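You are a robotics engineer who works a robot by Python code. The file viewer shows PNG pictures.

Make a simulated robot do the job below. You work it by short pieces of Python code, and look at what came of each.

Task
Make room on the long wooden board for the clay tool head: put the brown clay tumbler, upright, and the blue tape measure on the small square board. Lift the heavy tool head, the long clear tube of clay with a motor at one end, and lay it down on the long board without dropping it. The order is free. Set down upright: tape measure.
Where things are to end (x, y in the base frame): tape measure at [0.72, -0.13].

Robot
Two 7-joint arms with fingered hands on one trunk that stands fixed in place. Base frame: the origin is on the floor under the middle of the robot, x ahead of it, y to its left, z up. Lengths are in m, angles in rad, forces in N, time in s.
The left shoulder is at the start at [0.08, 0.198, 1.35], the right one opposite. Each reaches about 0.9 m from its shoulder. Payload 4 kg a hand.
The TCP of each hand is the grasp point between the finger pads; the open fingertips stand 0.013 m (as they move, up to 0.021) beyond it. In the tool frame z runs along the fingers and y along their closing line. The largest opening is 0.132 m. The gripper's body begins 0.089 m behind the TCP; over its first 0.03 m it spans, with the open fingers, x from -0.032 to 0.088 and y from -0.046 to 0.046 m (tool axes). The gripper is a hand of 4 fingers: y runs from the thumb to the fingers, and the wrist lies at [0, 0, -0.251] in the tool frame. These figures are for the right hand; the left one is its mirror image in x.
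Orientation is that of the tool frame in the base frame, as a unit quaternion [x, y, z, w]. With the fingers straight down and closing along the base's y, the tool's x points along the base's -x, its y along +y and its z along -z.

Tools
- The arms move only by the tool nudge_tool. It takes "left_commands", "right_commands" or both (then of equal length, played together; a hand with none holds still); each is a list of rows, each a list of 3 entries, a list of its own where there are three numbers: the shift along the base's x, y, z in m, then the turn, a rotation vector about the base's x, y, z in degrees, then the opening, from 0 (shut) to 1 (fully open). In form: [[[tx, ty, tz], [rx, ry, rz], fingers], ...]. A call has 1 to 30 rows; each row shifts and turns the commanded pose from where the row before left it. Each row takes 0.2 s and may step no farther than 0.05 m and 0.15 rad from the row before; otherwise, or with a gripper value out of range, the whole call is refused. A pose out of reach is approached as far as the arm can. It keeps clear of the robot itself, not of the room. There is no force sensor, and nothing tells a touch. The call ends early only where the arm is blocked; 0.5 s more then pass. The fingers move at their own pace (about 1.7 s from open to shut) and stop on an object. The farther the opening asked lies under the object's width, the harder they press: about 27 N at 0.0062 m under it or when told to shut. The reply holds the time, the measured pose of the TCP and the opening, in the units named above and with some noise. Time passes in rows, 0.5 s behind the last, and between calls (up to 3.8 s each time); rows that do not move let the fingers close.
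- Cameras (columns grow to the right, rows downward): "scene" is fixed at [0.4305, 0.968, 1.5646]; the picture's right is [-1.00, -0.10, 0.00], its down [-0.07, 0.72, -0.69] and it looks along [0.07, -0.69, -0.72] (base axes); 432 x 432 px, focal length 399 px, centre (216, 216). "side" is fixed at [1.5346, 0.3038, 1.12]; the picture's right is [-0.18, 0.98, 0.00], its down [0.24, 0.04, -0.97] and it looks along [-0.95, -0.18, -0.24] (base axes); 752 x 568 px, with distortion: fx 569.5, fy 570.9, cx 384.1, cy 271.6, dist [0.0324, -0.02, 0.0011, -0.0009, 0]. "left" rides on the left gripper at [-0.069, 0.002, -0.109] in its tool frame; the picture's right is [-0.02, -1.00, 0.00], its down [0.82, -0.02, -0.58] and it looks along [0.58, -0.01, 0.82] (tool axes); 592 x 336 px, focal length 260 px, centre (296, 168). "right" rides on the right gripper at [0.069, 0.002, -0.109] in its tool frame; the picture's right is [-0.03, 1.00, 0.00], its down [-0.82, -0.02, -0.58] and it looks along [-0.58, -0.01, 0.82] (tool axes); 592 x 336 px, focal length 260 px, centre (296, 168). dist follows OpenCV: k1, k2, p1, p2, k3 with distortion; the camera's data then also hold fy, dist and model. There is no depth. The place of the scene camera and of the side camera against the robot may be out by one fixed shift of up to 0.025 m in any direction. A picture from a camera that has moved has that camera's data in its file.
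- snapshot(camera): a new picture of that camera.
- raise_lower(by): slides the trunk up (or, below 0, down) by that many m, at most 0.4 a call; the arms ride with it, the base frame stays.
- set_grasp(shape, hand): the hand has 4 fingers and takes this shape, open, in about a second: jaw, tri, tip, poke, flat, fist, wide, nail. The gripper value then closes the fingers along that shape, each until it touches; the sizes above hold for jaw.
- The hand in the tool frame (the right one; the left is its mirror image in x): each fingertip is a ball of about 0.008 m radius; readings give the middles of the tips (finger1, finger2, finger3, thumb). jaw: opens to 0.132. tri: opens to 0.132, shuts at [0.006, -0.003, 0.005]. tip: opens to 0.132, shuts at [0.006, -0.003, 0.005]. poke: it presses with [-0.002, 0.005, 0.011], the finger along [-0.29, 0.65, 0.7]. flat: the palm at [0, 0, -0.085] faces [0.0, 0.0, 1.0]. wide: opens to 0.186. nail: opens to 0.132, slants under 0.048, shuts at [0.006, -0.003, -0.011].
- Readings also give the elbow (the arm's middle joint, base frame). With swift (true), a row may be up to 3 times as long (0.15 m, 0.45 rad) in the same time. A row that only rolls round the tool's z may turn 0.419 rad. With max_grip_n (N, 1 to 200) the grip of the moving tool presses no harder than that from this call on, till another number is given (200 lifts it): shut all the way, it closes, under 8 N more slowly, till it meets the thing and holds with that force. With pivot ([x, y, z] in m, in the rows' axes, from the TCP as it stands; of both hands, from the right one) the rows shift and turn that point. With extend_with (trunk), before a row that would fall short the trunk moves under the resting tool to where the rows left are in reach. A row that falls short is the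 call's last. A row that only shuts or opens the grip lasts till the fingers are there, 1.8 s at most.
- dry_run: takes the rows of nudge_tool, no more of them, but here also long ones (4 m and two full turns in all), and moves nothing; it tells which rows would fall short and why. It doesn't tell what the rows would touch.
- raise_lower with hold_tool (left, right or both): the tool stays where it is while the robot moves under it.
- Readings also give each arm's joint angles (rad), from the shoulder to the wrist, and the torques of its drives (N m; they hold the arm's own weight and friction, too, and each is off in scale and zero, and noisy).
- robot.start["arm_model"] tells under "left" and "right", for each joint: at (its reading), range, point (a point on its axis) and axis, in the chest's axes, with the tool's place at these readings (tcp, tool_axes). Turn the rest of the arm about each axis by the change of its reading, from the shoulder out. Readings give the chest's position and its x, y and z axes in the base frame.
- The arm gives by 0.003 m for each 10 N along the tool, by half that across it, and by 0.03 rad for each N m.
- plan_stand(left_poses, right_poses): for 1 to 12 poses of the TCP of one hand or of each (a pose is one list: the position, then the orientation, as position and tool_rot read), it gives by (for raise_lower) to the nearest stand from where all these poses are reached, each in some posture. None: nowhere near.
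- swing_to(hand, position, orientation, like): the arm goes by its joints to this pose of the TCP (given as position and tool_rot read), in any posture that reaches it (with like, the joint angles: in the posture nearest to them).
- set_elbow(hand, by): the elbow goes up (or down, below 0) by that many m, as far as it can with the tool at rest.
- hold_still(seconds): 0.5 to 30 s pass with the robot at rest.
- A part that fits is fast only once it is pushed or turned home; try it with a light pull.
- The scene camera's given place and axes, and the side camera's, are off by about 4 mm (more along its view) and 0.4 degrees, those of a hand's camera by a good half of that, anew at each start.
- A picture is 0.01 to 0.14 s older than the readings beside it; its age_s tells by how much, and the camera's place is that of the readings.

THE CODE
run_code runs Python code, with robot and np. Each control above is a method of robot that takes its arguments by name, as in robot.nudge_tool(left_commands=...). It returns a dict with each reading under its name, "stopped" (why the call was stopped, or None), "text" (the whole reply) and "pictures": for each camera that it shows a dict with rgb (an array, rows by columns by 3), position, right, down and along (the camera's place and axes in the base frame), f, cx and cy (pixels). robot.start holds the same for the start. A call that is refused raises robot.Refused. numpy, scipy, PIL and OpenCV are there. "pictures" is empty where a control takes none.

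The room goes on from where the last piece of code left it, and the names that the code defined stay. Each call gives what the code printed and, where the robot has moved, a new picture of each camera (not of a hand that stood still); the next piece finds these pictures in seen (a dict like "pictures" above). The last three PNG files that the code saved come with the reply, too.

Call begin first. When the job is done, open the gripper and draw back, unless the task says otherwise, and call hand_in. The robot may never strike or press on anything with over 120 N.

Request:
begin()

```text
The code runs in /workdir/runs/start0.
clock: 0.0
left_position: [0.3221, 0.2179, 1.0032]
left_tool_rot: [-0.001, 1.0, 0.0, 0.0]
left_width: 0.132
left_shape: jaw
left_fingertips: [[-0.0186, 0.0745, 0.0048], [0.0179, 0.0738, 0.0052], [0.0184, -0.0741, 0.0047], [-0.0179, -0.0737, 0.0043]]
left_joint angles: [0.079, -1.161, 1.625, 1.573, 1.21, -2.768, 2.702]
left_joint torques: [1.39, 1.13, 10.11, 6.11, 0.02, -0.03, -0.09]
left_elbow: [0.0335, 0.1975, 1.149]
right_position: [0.3166, -0.0326, 0.9901]
right_tool_rot: [0.0, 1.0, 0.0, 0.0]
right_width: 0.1317
right_shape: jaw
right_fingertips: [[0.0186, 0.0737, 0.0049], [-0.0185, 0.0741, 0.0052], [-0.0181, -0.0745, 0.0049], [0.0188, -0.0739, 0.0051]]
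right_joint angles: [-0.611, -0.876, 1.525, 1.412, 1.85, 2.857, 0.89]
right_joint torques: [-0.47, 4.67, 11.3, 6.18, 0.02, 0.05, -0.1]
right_elbow: [0.0815, -0.1982, 1.1296]
trunk travel left (down, up): [-0.759, 0.081]
chest position: [0.0016, 0.0007, 1.3509]
chest axes: [[1.0, 0.0, -0.0006], [0.0, 1.0, -0.0002], [0.0006, 0.0002, 1.0]]
at 0 s; pictures: scene, right, left, side
```

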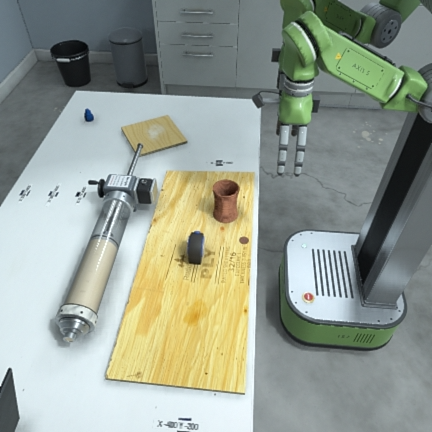

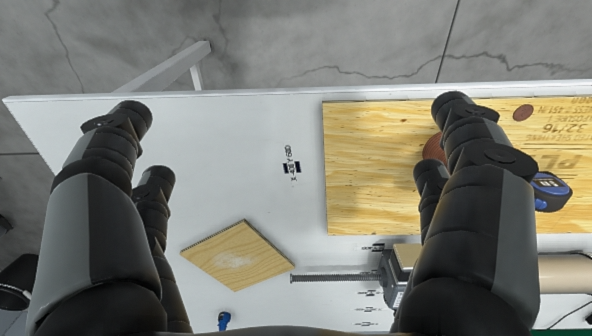

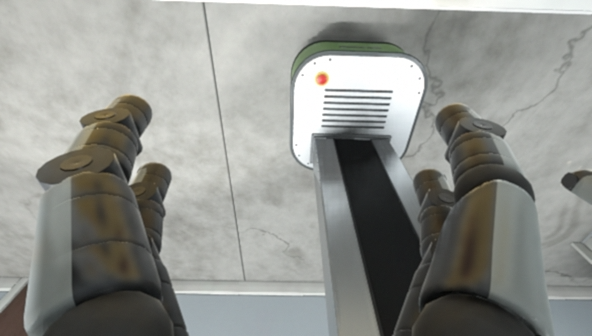

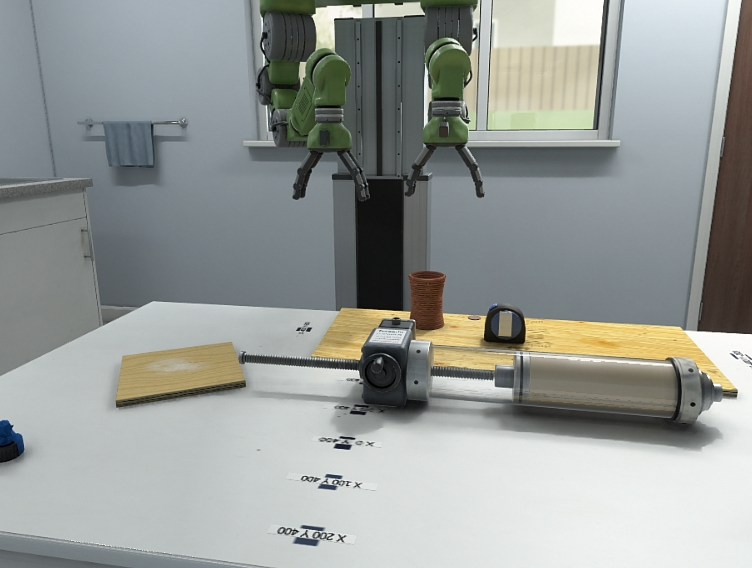

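```python
import numpy as np, cv2
from PIL import Image
s=robot.start
print(s.keys())
for k,v in s['pictures'].items():
    print(k,{a:(b if a!='rgb' else b.shape) for a,b in v.items()})
print(s['arm_model'])
def save(p,name,scale=2,box=None):
    im=Image.fromarray(p['rgb'] if isinstance(p,dict) else p)
    if box: im=im.crop(box)
    im=im.resize((int(im.width*scale),int(im.height*scale)),Image.LANCZOS); im.save(name)
P0=s['pictures']
save(P0['scene'],'a.png',3,(0,80,300,432))
save(P0['side'],'b.png',3,(280,250,752,450))
save(P0['right'],'c.png',2.5)
```

```text
dict_keys(['stopped', 'text', 'clock', 'left_position', 'left_tool_rot', 'left_width', 'left_shape', 'left_fingertips', 'left_joint angles', 'left_joint torques', 'left_elbow', 'right_position', 'right_tool_rot', 'right_width', 'right_shape', 'right_fingertips', 'right_joint angles', 'right_joint torques', 'right_elbow', 'trunk travel left (down, up)', 'chest position', 'chest axes', 'pictures', 'arm_model'])
scene {'position': array([0.4305, 0.968 , 1.5646]), 'right': array([-0.9954, -0.0954,  0.    ]), 'down': array([-0.0686,  0.7159, -0.6948]), 'along': array([ 0.0663, -0.6916, -0.7192]), 'f': 399.2, 'cx': 216.0, 'cy': 216.0, 'age_s': 0.056, 'rgb': (432, 432, 3)}
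right {'position': array([ 0.2462, -0.0313,  1.0992]), 'right': array([ 0.0251,  0.9997, -0.0014]), 'down': array([ 0.8165, -0.0198,  0.577 ]), 'along': array([ 0.5768, -0.0156, -0.8168]), 'f': 259.6, 'cx': 296.0, 'cy': 168.0, 'age_s': 0.023, 'rgb': (336, 592, 3)}
left {'position': array([0.3913, 0.2195, 1.1107]), 'right': array([ 0.0253, -0.9997, -0.0018]), 'down': array([-0.8161, -0.0217,  0.5775]), 'along': array([-0.5773, -0.0132, -0.8164]), 'f': 259.6, 'cx': 296.0, 'cy': 168.0, 'age_s': 0.05, 'rgb': (336, 592, 3)}
side {'position': array([1.5346, 0.3038, 1.12  ]), 'right': array([-0.1849,  0.9827,  0.    ]), 'down': array([ 0.236 ,  0.0444, -0.9707]), 'along': array([-0.954 , -0.1795, -0.2401]), 'f': 569.5, 'cx': 384.1, 'cy': 271.6, 'fy': 570.9, 'dist': array([ 0.0324, -0.02  ,  0.0011, -0.0009,  0.    ]), 'model': 'radial', 'age_s': 0.088, 'rgb': (568, 752, 3)}
{'left': {'at': [0.07819, -1.15995, 1.62438, 1.57237, 1.20899, -2.76879, 2.70142], 'range': [[-1.8675, 1.8675], [-1.15192, 2.16421], [-0.45379, 1.65806], [0.03491, 2.56563], [-2.86234, 2.86234], [-2.86234, 2.86234], [-3.00197, 3.00197]], 'point': [[0.0791, 0.1972, 0.1003], [0.0792, 0.1972, 0.0002], [-0.0743, 0.1852, -0.0669], [0.0329, 0.1936, -0.2009], [0.136, 0.2017, -0.1891], [0.3207, 0.2162, -0.0958], [0.3209, 0.2163, -0.1658]], 'axis': [[-0.0006, -0.0002, 1.0], [0.0781, -0.9969, -0.0002], [0.0781, -0.9969, -0.0002], [0.0781, -0.9969, -0.0002], [-0.8904, -0.0697, -0.4498], [-0.7846, -0.369, 0.4983], [-0.0018, -0.0013, 1.0]], 'slides': [False, False, False, False, False, False, False], 'tcp': [0.3212, 0.2165, -0.3472], 'tool_axes': [[-1.0, 0.0008, -0.0018], [0.0008, 1.0, 0.0013], [0.0018, 0.0013, -1.0]]}, 'right': {'at': [-0.61052, -0.87685, 1.52524, 1.4118, 1.85022, 2.85693, 0.88994], 'range': [[-1.8675,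 1.8675], [-1.15192, 2.16421], [-0.45379, 1.65806], [0.03491, 2.56563], [-2.86234, 2.86234], [-2.86234, 2.86234], [-3.00197, 3.00197]], 'point': [[0.0791, -0.1979, 0.1002], [0.0792, -0.1979, 0.0001], [-0.0265, -0.2718, -0.1074], [0.0802, -0.1972, -0.2194], [0.1647, -0.1381, -0.2052], [0.3146, -0.0331, -0.1076], [0.3147, -0.0331, -0.1776]], 'axis': [[0.0006, 0.0002, -1.0], [0.5732, -0.8194, 0.0002], [0.5732, -0.8194, 0.0002], [0.5732, -0.8194, 0.0002], [0.7229, 0.5058, 0.4707], [0.5457, 0.6732, -0.499], [0.001, 0.0009, -1.0]], 'slides': [False, False, False, False, False, False, False], 'tcp': [0.3149, -0.0329, -0.3589], 'tool_axes': [[-1.0, 0.0003, -0.001], [0.0003, 1.0, 0.0009], [0.001, 0.0009, -1.0]]}}
at 0 s; pictures: a.png, b.png, c.png
```

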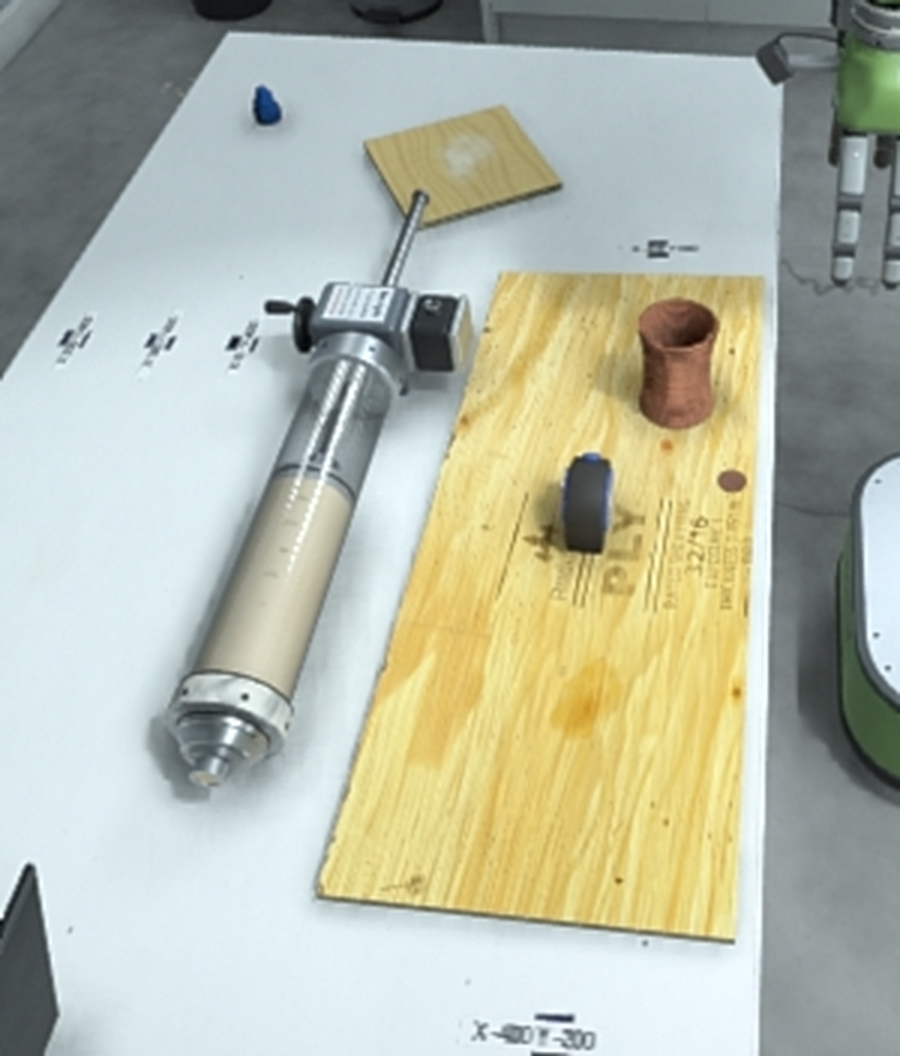

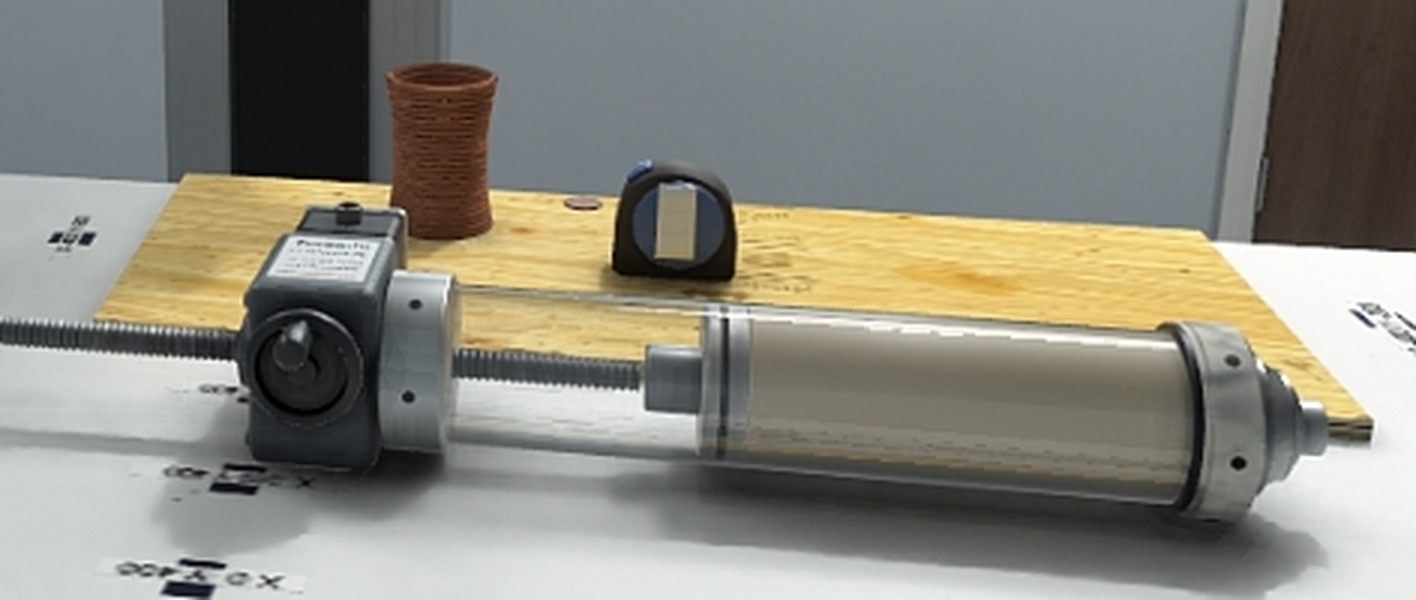

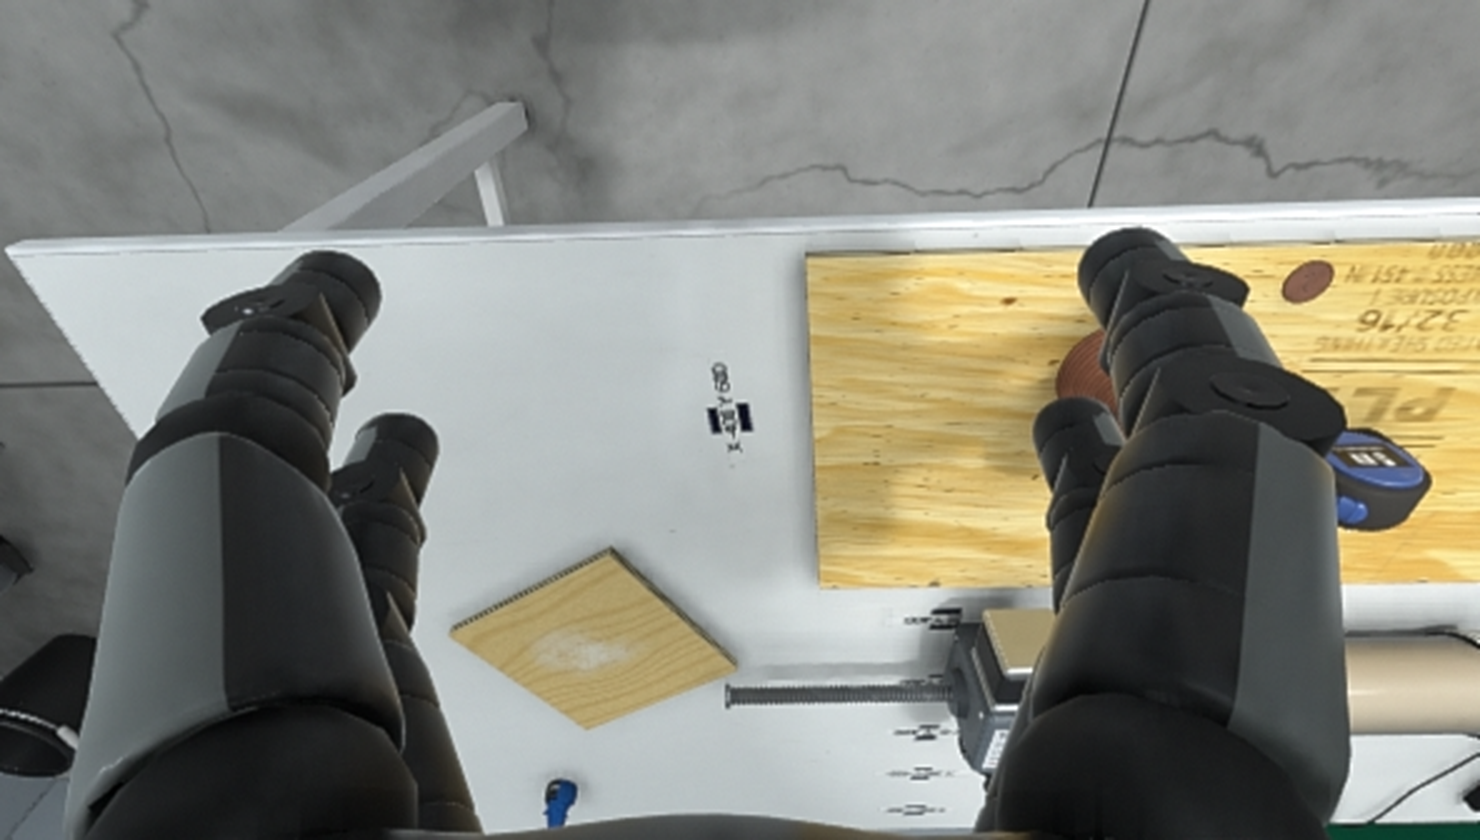

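```python
from scipy.spatial.transform import Rotation as R
def ray(p,u,v):
    if 'dist' in p:
        K=np.array([[p['f'],0,p['cx']],[0,p['fy'],p['cy']],[0,0,1]])
        x,y=cv2.undistortPoints(np.array([[[u,v]]],float),K,np.array(p['dist']))[0,0]
    else:
        x=(u-p['cx'])/p['f']; y=(v-p['cy'])/p['f']
    d=x*np.array(p['right'])+y*np.array(p['down'])+np.array(p['along'])
    return np.array(p['position']),d/np.linalg.norm(d)
def tri(*obs):
    A=np.zeros((3,3));b=np.zeros(3);rs=[]
    for p,u,v in obs:
        o,d=ray(p,u,v);M=np.eye(3)-np.outer(d,d);A+=M;b+=M@o;rs.append((o,M))
    X=np.linalg.solve(A,b)
    return X.round(4),[round(float(np.linalg.norm(M@(X-o))),4) for o,M in rs]
def onz(p,u,v,z):
    o,d=ray(p,u,v);return (o+d*(z-o[2])/d[2]).round(4)
def proj(p,X):
    X=np.array(X,float)-p['position']
    c=np.array([X@p['right'],X@p['down'],X@p['along']])
    if 'dist' in p:
        K=np.array([[p['f'],0,p['cx']],[0,p['fy'],p['cy']],[0,0,1]])
        return cv2.projectPoints(c[None],np.zeros(3),np.zeros(3),K,np.array(p['dist']))[0][0,0]
    return np.array([p['cx']+p['f']*c[0]/c[2],p['cy']+p['f']*c[1]/c[2]])
sc,sd,rt=P0['scene'],P0['side'],P0['right']
A=lambda u,v:(sc,u/3,80+v/3)
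B=lambda u,v:(sd,280+u/3,250+v/3)
C=lambda u,v:(rt,u/2.5,v/2.5)
print('long near-right',tri(A(763,277),B(185,173),C(806,254)))
print('long far-right',tri(A(499,273),C(820,587)))
print('long near-left',tri(A(735,938),B(1203,231)))
print('long far-left',tri(A(318,893),B(1372,420)))
print('sq near',tri(A(562,183),C(611,549),(sd,232,342)))
print('sq right',tri(A(503,105),C(451,632),(sd,122,355)))
print('sq far',tri(A(363,142),C(587,729),(sd,115,401)))
print('sq left',tri(A(424,224),C(737,667),(sd,245,380)))
print('coin',tri(A(731,481),B(581,203),C(1308,281)))
print('tumbler top',tri(A(679,324),B(442,75)))
print('tape top',tri(A(588,475),B(675,160)))
print('rod end',tri(A(421,197),C(727,696),(sd,241,357)))
print('nozzle',tri(A(207,776),B(1326,427)))
print('blue',tri(A(266,110),(sd,6,440),C(560,795)))
save(sd,'b.png',4,(80,300,400,450))
```

```text
long near-right (array([ 0.3928, -0.004 ,  0.7511]), [0.0135, 0.0028, 0.0134])
long far-right (array([0.6717, 0.0184, 0.7528]), [0.0114, 0.0114])
long near-left (array([0.4028, 0.6691, 0.7539]), [0.0026, 0.0026])
long far-left (array([0.6843, 0.6647, 0.754 ]), [0.0009, 0.0009])
sq near (array([ 0.6292, -0.1476,  0.7492]), [0.0136, 0.0126, 0.0013])
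sq right (array([ 0.7258, -0.3005,  0.7513]), [0.0128, 0.0115, 0.0019])
sq far (array([ 0.879 , -0.2051,  0.7521]), [0.011, 0.0093, 0.002])
sq left (array([ 0.7744, -0.055 ,  0.7516]), [0.0108, 0.0098, 0.0039])
coin (array([0.4131, 0.2796, 0.7541]), [0.0119, 0.0043, 0.0128])
tumbler top (array([0.4788, 0.1866, 0.8548]), [0.0044, 0.0044])
tape top (array([0.5406, 0.3352, 0.8222]), [0.0005, 0.0005])
rod end (array([ 0.7719, -0.0615,  0.7844]), [0.0103, 0.0104, 0.0009])
nozzle (array([0.774 , 0.6073, 0.7885]), [0.0026, 0.0026])
blue (array([ 1.0096, -0.2552,  0.758 ]), [0.0111, 0.0029, 0.0118])
at 0 s; pictures: b.png
```

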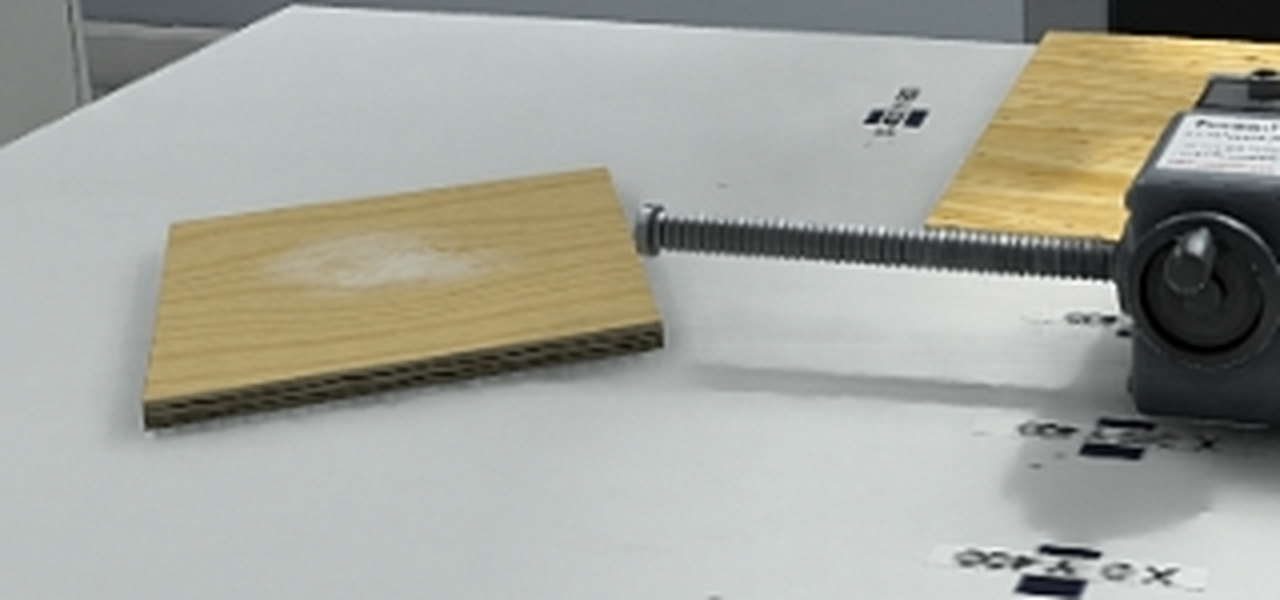

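```python
from PIL import ImageDraw
st=dict(robot.start)
def upd(r):
    for k,v in r.items():
        if k not in('pictures','text'): st[k]=v
    if r.get('stopped'): print('STOPPED',r['stopped'])
    return r
def pose(h): return np.array(st[h+'_position']),R.from_quat(st[h+'_tool_rot'])
def tips(h):
    p,r=pose(h); return p+r.apply(np.array(st[h+'_fingertips']))
def mark(p,pts,name,scale=3,box=None):
    im=Image.fromarray(p['rgb'])
    if box is None: box=(0,0,im.width,im.height)
    im=im.crop(box); im=im.resize((int(im.width*scale),int(im.height*scale)),Image.LANCZOS)
    d=ImageDraw.Draw(im)
    for X in pts:
        u,v=proj(p,X);u=(u-box[0])*scale;v=(v-box[1])*scale
        d.line([u-5,v,u+5,v],fill=(255,0,0));d.line([u,v-5,u,v+5],fill=(255,0,0))
    im.save(name)
T=np.vstack([tips('left'),tips('right')])
mark(sd,T,'a.png',6,(280,130,500,220))
mark(sc,T,'b.png',8,(240,80,340,190))
print(T.round(3))
```

```text
[[ 0.341  0.292  0.998]
 [ 0.304  0.292  0.998]
 [ 0.304  0.144  0.998]
 [ 0.34   0.144  0.999]
 [ 0.298  0.041  0.985]
 [ 0.335  0.042  0.985]
 [ 0.335 -0.107  0.985]
 [ 0.298 -0.106  0.985]]
at 0 s; pictures: a.png, b.png
```

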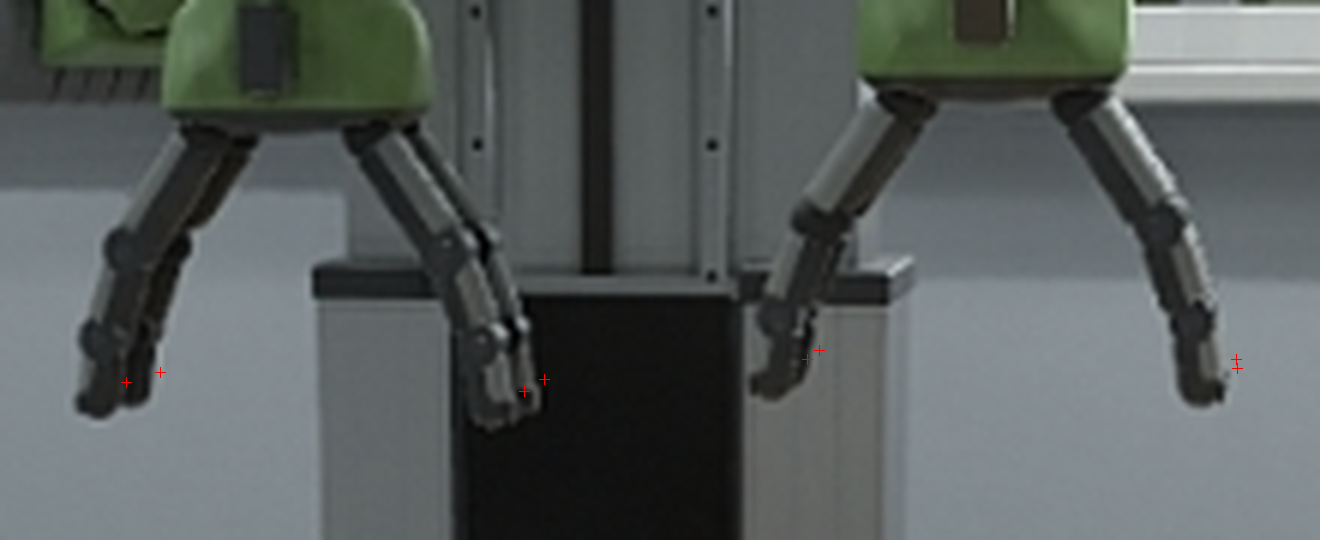

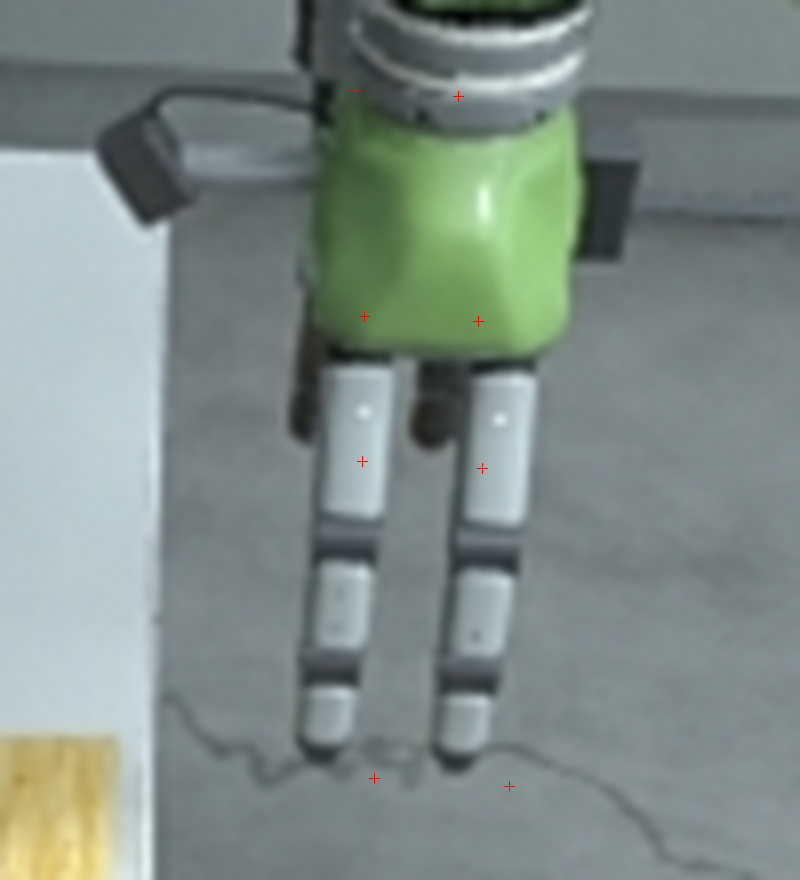

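```python
def ori(z,y):
    z=np.array(z,float);z/=np.linalg.norm(z);y=np.array(y,float);y-=z*(y@z);y/=np.linalg.norm(y)
    return R.from_matrix(np.c_[np.cross(y,z),y,z])
def slant(az,t,ydir):
    az,t=np.radians([az,t]); return ori([np.sin(t)*np.cos(az),np.sin(t)*np.sin(az),-np.cos(t)],ydir)
def PL(p,r): return [float(x) for x in list(p)+list(r.as_quat())]
def ps(**k):
    try:
        r=robot.plan_stand(**k); return r['text']
    except Exception as e: return 'ERR '+str(e)
for y in (0.3,0.36,0.45,0.52):
  for t in (0,15,25,35,45,60):
    print('L',y,t,ps(left_poses=[PL([0.76,y,0.79],slant(0,t,[1,0,0]))])[:150])
for y in (0.1,0.18,0.27):
  for t,az in ((30,0),(45,0),(45,30),(60,30),(75,30)):
    print('R',y,t,az,ps(right_poses=[PL([0.76,y,0.79],slant(az,t,[1,0,1]))])[:150])
```

```text
L 0.3 0 by: None
L 0.3 15 by: None
L 0.3 25 by: -0.3
L 0.3 35 by: -0.3
L 0.3 45 by: -0.3
L 0.3 60 by: -0.3
L 0.36 0 by: None
L 0.36 15 by: None
L 0.36 25 by: -0.3
L 0.36 35 by: -0.3
L 0.36 45 by: -0.4
L 0.36 60 by: -0.3
L 0.45 0 by: None
L 0.45 15 by: None
L 0.45 25 by: None
L 0.45 35 by: -0.3
L 0.45 45 by: -0.4
L 0.45 60 by: -0.4
L 0.52 0 by: None
L 0.52 15 by: None
L 0.52 25 by: None
L 0.52 35 by: None
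L 0.52 45 by: -0.3
L 0.52 60 by: -0.4
R 0.1 30 0 by: None
R 0.1 45 0 by: -0.4
R 0.1 45 30 by: -0.4
R 0.1 60 30 by: -0.4
R 0.1 75 30 by: -0.4
R 0.18 30 0 by: None
R 0.18 45 0 by: None
R 0.18 45 30 by: -0.3
R 0.18 60 30 by: -0.4
R 0.18 75 30 by: -0.5
R 0.27 30 0 by: None
R 0.27 45 0 by: None
R 0.27 45 30 by: None
R 0.27 60 30 by: -0.4
R 0.27 75 30 by: -0.5
at 0 s; pictures: scene, side
```

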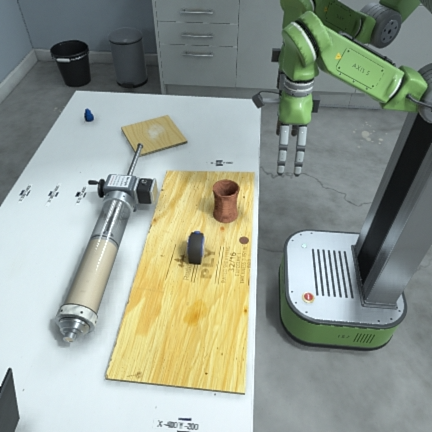

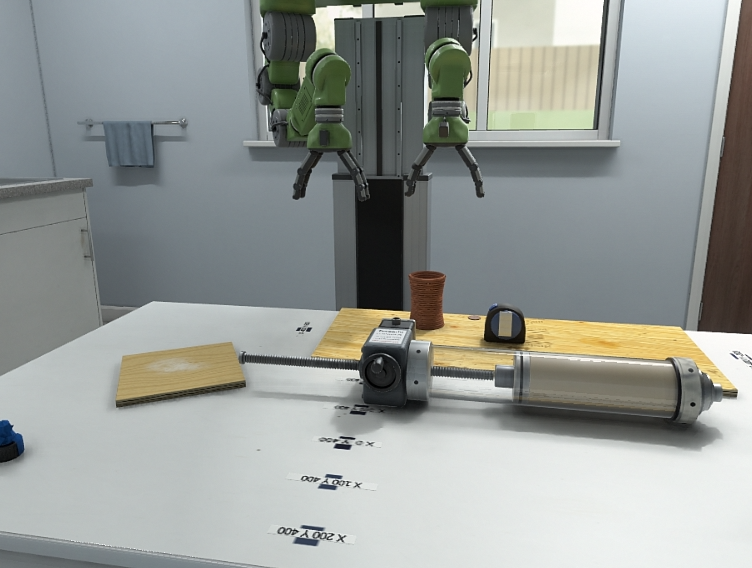

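```python
cmd={h:list(pose(h))+[1.0] for h in('left','right')}
def sync(h):
    p,r=pose(h);cmd[h][0]=p;cmd[h][1]=r
def mkrows(h,p,r,o,n):
    p0,r0,o0=cmd[h]
    p=p0 if p is None else np.array(p,float); r=r0 if r is None else r; o=o0 if o is None else o
    dp=(p-p0)/n; dr=(r*r0.inv()).as_rotvec()/n
    return [[dp.tolist(),np.degrees(dr).tolist(),float(o)] for i in range(n)],[p,r,o]
def nsteps(h,p,r,v,w):
    p0,r0,_=cmd[h]
    a=0 if p is None else np.linalg.norm(np.array(p)-p0)/v
    b=0 if r is None else (r*r0.inv()).magnitude()/w
    return max(1,int(np.ceil(max(a,b))))
def go(h,p=None,r=None,o=None,v=0.03,w=0.1,dry=False,**kw):
    n=nsteps(h,p,r,v,w); rows,new=mkrows(h,p,r,o,n)
    if dry:
        if n>30: rows,new=mkrows(h,p,r,o,30)
        print(robot.dry_run(**{h+'_commands':rows})['text']);return
    for i in range(0,n,30):
        res=upd(robot.nudge_tool(**{h+'_commands':rows[i:i+30]},**kw))
        if res.get('stopped'):
            print(res['text'][:600]); sync(h); cmd[h][2]=new[2]; return res
    cmd[h]=new
    pm,rm=pose(h)
    print(h,'at',pm.round(4),'err',(pm-new[0]).round(4),np.degrees((rm*new[1].inv()).as_rotvec()).round(1),'w',st[h+'_width'],'elb',st[h+'_elbow'],'chest',st['chest position'][2])
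    return res
def snap(c): return robot.snapshot(camera=c)['pictures'][c]
DOWN=R.from_quat([0,1,0,0])
go('left',[0.30,0.45,1.05],dry=True)
r=go('left',[0.30,0.45,1.05])
print(r['text'])
print(r['pictures'].keys())
```

```text
left hand would fall short: row 1, 2, 3, 4, 5, 6, 7, 8 (row 1: the arm would meet the robot's body; short by 0.025 m and 0.0 rad; the last pose is in reach with the trunk moved by 0.05 m; with extend_with the robot looks for a place from which the rows are in reach)
left fingertips at the last pose, as now bent (base frame): [[0.317, 0.523, 1.044], [0.281, 0.523, 1.044], [0.281, 0.375, 1.044], [0.317, 0.375, 1.044]]
left at [0.3211 0.2207 1.0035] err [ 0.0211 -0.2293 -0.0465] [ 0.   0.  -0.1] w 0.132 elb [0.0338, 0.1938, 1.149] chest 1.3509
clock: 1.2
left_position: [0.3211, 0.2207, 1.0035]
left_tool_rot: [0.0, 1.0, 0.0, 0.0]
left_width: 0.132
left_shape: jaw
left_fingertips: [[-0.0186, 0.0745, 0.0048], [0.0179, 0.0738, 0.0052], [0.0184, -0.0741, 0.0047], [-0.0179, -0.0737, 0.0043]]
left_joint angles: [0.096, -1.169, 1.632, 1.574, 1.213, -2.773, 2.688]
left_joint torques: [0.98, 0.87, 9.92, 6.32, -0.05, 0.05, -0.08]
left_elbow: [0.0338, 0.1938, 1.149]
left hand out of reach, approached as far as the arm can: row 1 (row 1: the arm would meet the robot's body; short by 0.025 m and 0.0 rad)
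right_position: [0.3162, -0.0325, 0.9897]
right_tool_rot: [0.0, 1.0, 0.0, 0.0]
right_width: 0.1317
right_shape: jaw
right_fingertips: [[0.0186, 0.0737, 0.0049], [-0.0185, 0.0741, 0.0052], [-0.0181, -0.0745, 0.0049], [0.0188, -0.0739, 0.0051]]
right_joint angles: [-0.611, -0.876, 1.524, 1.412, 1.85, 2.857, 0.89]
right_joint torques: [-0.3, 4.83, 11.23, 5.88, 0.06, 0.03, -0.07]
right_elbow: [0.0815, -0.1982, 1.1296]
left joints allow a turn about the tool's z of: [5.76, -0.175]
trunk travel left (down, up): [-0.759, 0.081]
chest position: [0.0017, 0.0007, 1.3509]
chest axes: [[1.0, 0.0, -0.0006], [0.0, 1.0, -0.0003], [0.0006, 0.0003, 1.0]]
dict_keys([])
at 1 s; pictures: scene, left, side
```

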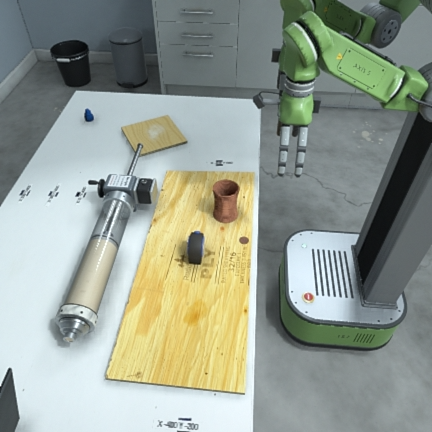

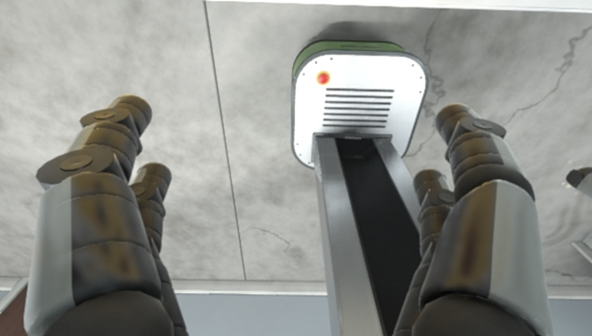

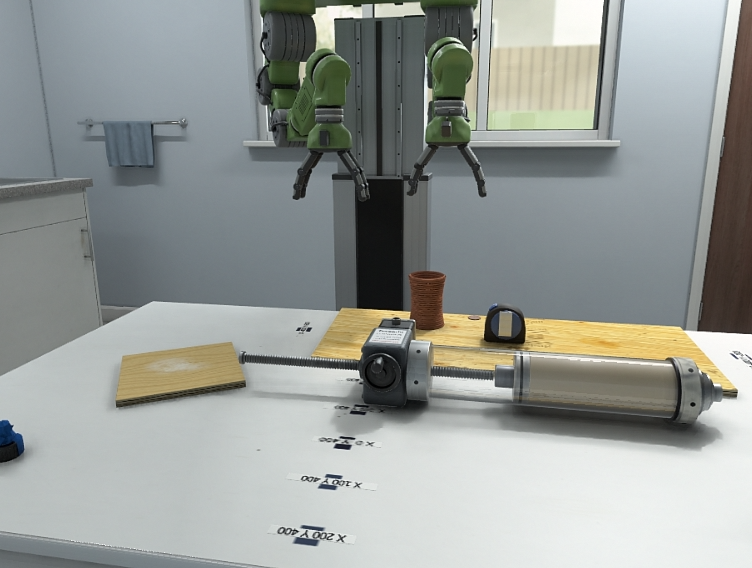

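```python
AM=robot.start['arm_model']
def fk(h,q,chest=None):
    m=AM[h]; Rm=np.eye(3); t=np.zeros(3); pts=[];axs=[]
    for i in range(7):
        a=np.array(m['axis'][i]);a=a/np.linalg.norm(a);p=np.array(m['point'][i])
        pts.append(Rm@p+t);axs.append(Rm@a)
        Ri=R.from_rotvec(a*(q[i]-m['at'][i])).as_matrix()
        t=t+Rm@(p-Ri@p);Rm=Rm@Ri
    c=np.array(st['chest position']) if chest is None else np.array([0.0016,0.0007,chest])
    return Rm@np.array(m['tcp'])+t+c,R.from_matrix(Rm@np.array(m['tool_axes']).T),np.array(pts)+c,np.array(axs)
for h in('left','right'):
    p,r_,pts,ax=fk(h,st[h+'_joint angles']);print(p,r_.as_quat(),pts.round(3))
from scipy.optimize import least_squares
def ik(h,p,r,chest,q0,wq=0.002,qref=None):
    rg=np.array(AM[h]['range']);q0=np.clip(q0,rg[:,0]+0.021,rg[:,1]-0.021)
    qref=q0 if qref is None else np.array(qref)
    def f(q):
        pp,rr,_,_=fk(h,q,chest);return np.r_[pp-p,0.3*(rr*r.inv()).as_rotvec(),wq*(q-qref)]
    s=least_squares(f,q0,bounds=(rg[:,0]+0.02,rg[:,1]-0.02),max_nfev=60)
    return s.x,np.linalg.norm(f(s.x)[:6])
def go(h,p=None,r=None,o=None,v=0.03,w=0.1,dry=False,check=True,**kw):
    n=nsteps(h,p,r,v,w); rows,new=mkrows(h,p,r,o,n)
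    if dry or (check and (p is not None or r is not None)):
        rr=rows if n<=30 else mkrows(h,p,r,o,30)[0]
        t=robot.dry_run(**{h+'_commands':rr})['text']
        if dry: print(t);return
        if 'short' in t.split('\n')[0] and 'would fall short' in t: raise RuntimeError(t)
    for i in range(0,n,30):
        res=upd(robot.nudge_tool(**{h+'_commands':rows[i:i+30]},**kw))
        if res.get('stopped') or 'out of reach' in res['text']:
            print(res['text']); sync(h); cmd[h][2]=new[2]; raise RuntimeError('short/stopped')
    cmd[h]=new
    rep(h)
    return res
def rep(h):
    pm,rm=pose(h)
    print(h,'at',pm.round(4),'err',(pm-cmd[h][0]).round(4),np.degrees((rm*cmd[h][1].inv()).as_rotvec()).round(1),'w',st[h+'_width'],'q',np.round(st[h+'_joint angles'],2),'elb',st[h+'_elbow'],'chest',st['chest position'][2])
sync('left')
go('left',[0.38,0.22,1.0],dry=True)
go('left',[0.38,0.45,1.0],dry=True)
go('right',[0.45,-0.1,1.0],dry=True)
```

```text
[0.32144296 0.22135688 1.00500027] [1.57154680e-04 9.99999785e-01 5.23494273e-04 3.60997046e-04] [[ 0.081  0.198  1.451]
 [ 0.081  0.198  1.351]
 [-0.073  0.183  1.285]
 [ 0.034  0.193  1.151]
 [ 0.137  0.203  1.163]
 [ 0.321  0.221  1.256]
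 [ 0.321  0.221  1.186]]
[ 0.3165544  -0.03210523  0.99178517] [9.21910554e-06 9.99999841e-01 3.35058659e-04 4.54244258e-04] [[ 0.081 -0.197  1.451]
 [ 0.081 -0.197  1.351]
 [-0.025 -0.271  1.243]
 [ 0.082 -0.196  1.131]
 [ 0.166 -0.137  1.146]
 [ 0.316 -0.032  1.243]
 [ 0.316 -0.032  1.173]]
every row is in reach
left fingertips at the last pose, as now bent (base frame): [[0.398, 0.295, 0.995], [0.362, 0.295, 0.995], [0.362, 0.147, 0.995], [0.398, 0.147, 0.995]]
left hand would fall short: row 1, 2, 3, 4, 5, 6, 7, 8 (row 1: the arm would meet the robot's body; short by 0.03 m and 0.0 rad; another posture of the arm reaches the last pose; with extend_with the robot looks for a place from which the rows are in reach)
left fingertips at the last pose, as now bent (base frame): [[0.398, 0.525, 0.995], [0.362, 0.525, 0.995], [0.362, 0.377, 0.995], [0.398, 0.377, 0.995]]
every row is in reach
right fingertips at the last pose, as now bent (base frame): [[0.431, -0.026, 0.996], [0.467, -0.026, 0.996], [0.467, -0.174, 0.996], [0.431, -0.174, 0.996]]
at 1 s; pictures: scene, side
```

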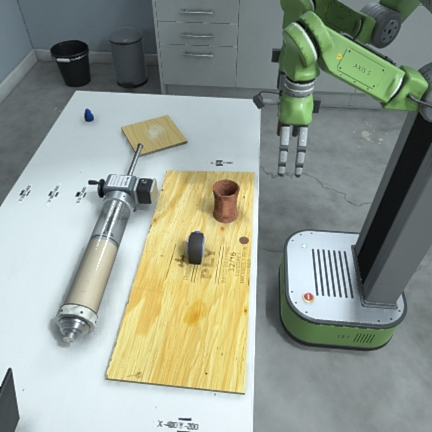

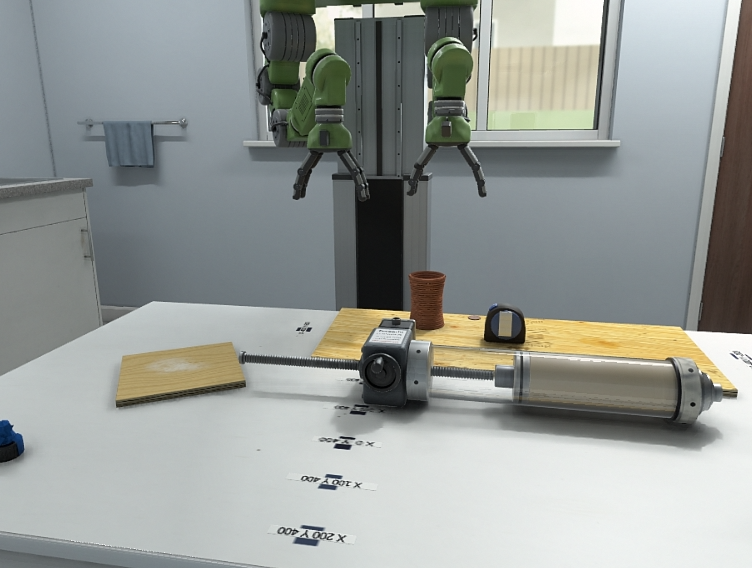

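```python
Rz=lambda d:R.from_euler('z',d,degrees=True)
Ry=lambda d:R.from_euler('y',d,degrees=True)
Rx=lambda d:R.from_euler('x',d,degrees=True)
V={}
go('left',[0.46,0.22,1.0],DOWN)
go('left',[0.48,0.36,1.0],Rz(-90)*DOWN)
V['l1']=snap('left')
go('left',[0.48,0.36,1.0],Rz(-179)*DOWN)
V['l2']=snap('left')
go('right',[0.50,-0.14,0.99],DOWN)
V['r1']=snap('right')
save(V['l1'],'a.png',2.5);save(V['l2'],'b.png',2.5);save(V['r1'],'c.png',2.5)
```

```text
left at [0.4605 0.2207 1.0009] err [0.0005 0.0007 0.0009] [0.  0.1 0. ] w 0.132 q [ 0.06 -0.47  1.57  0.92  1.16 -2.71  2.66] elb [0.1654, 0.2039, 1.1529] chest 1.3473
left at [0.4791 0.3627 0.9994] err [-0.0009  0.0027 -0.0006] [-0.1  0.1  0.2] w 0.132 q [ 0.39 -0.19  1.32  0.84  1.07 -2.61  0.69] elb [0.2048, 0.2476, 1.1627] chest 1.3674
left at [0.4789 0.3622 0.9998] err [-0.0011  0.0022 -0.0002] [-0.   0.1 -0.1] w 0.132 q [ 0.39 -0.11  1.12  1.04  1.26 -2.82 -0.68] elb [0.2115, 0.2525, 1.1416] chest 1.3699
right at [ 0.4996 -0.1398  0.9896] err [-0.0004  0.0002 -0.0004] [0.  0.1 0. ] w 0.1317 q [-0.14 -0.21  1.23  0.97  2.04  2.65  0.6 ] elb [0.2054, -0.1786, 1.1514] chest 1.3705
at 14 s; pictures: scene, right, left, side, a.png, b.png, c.png
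```

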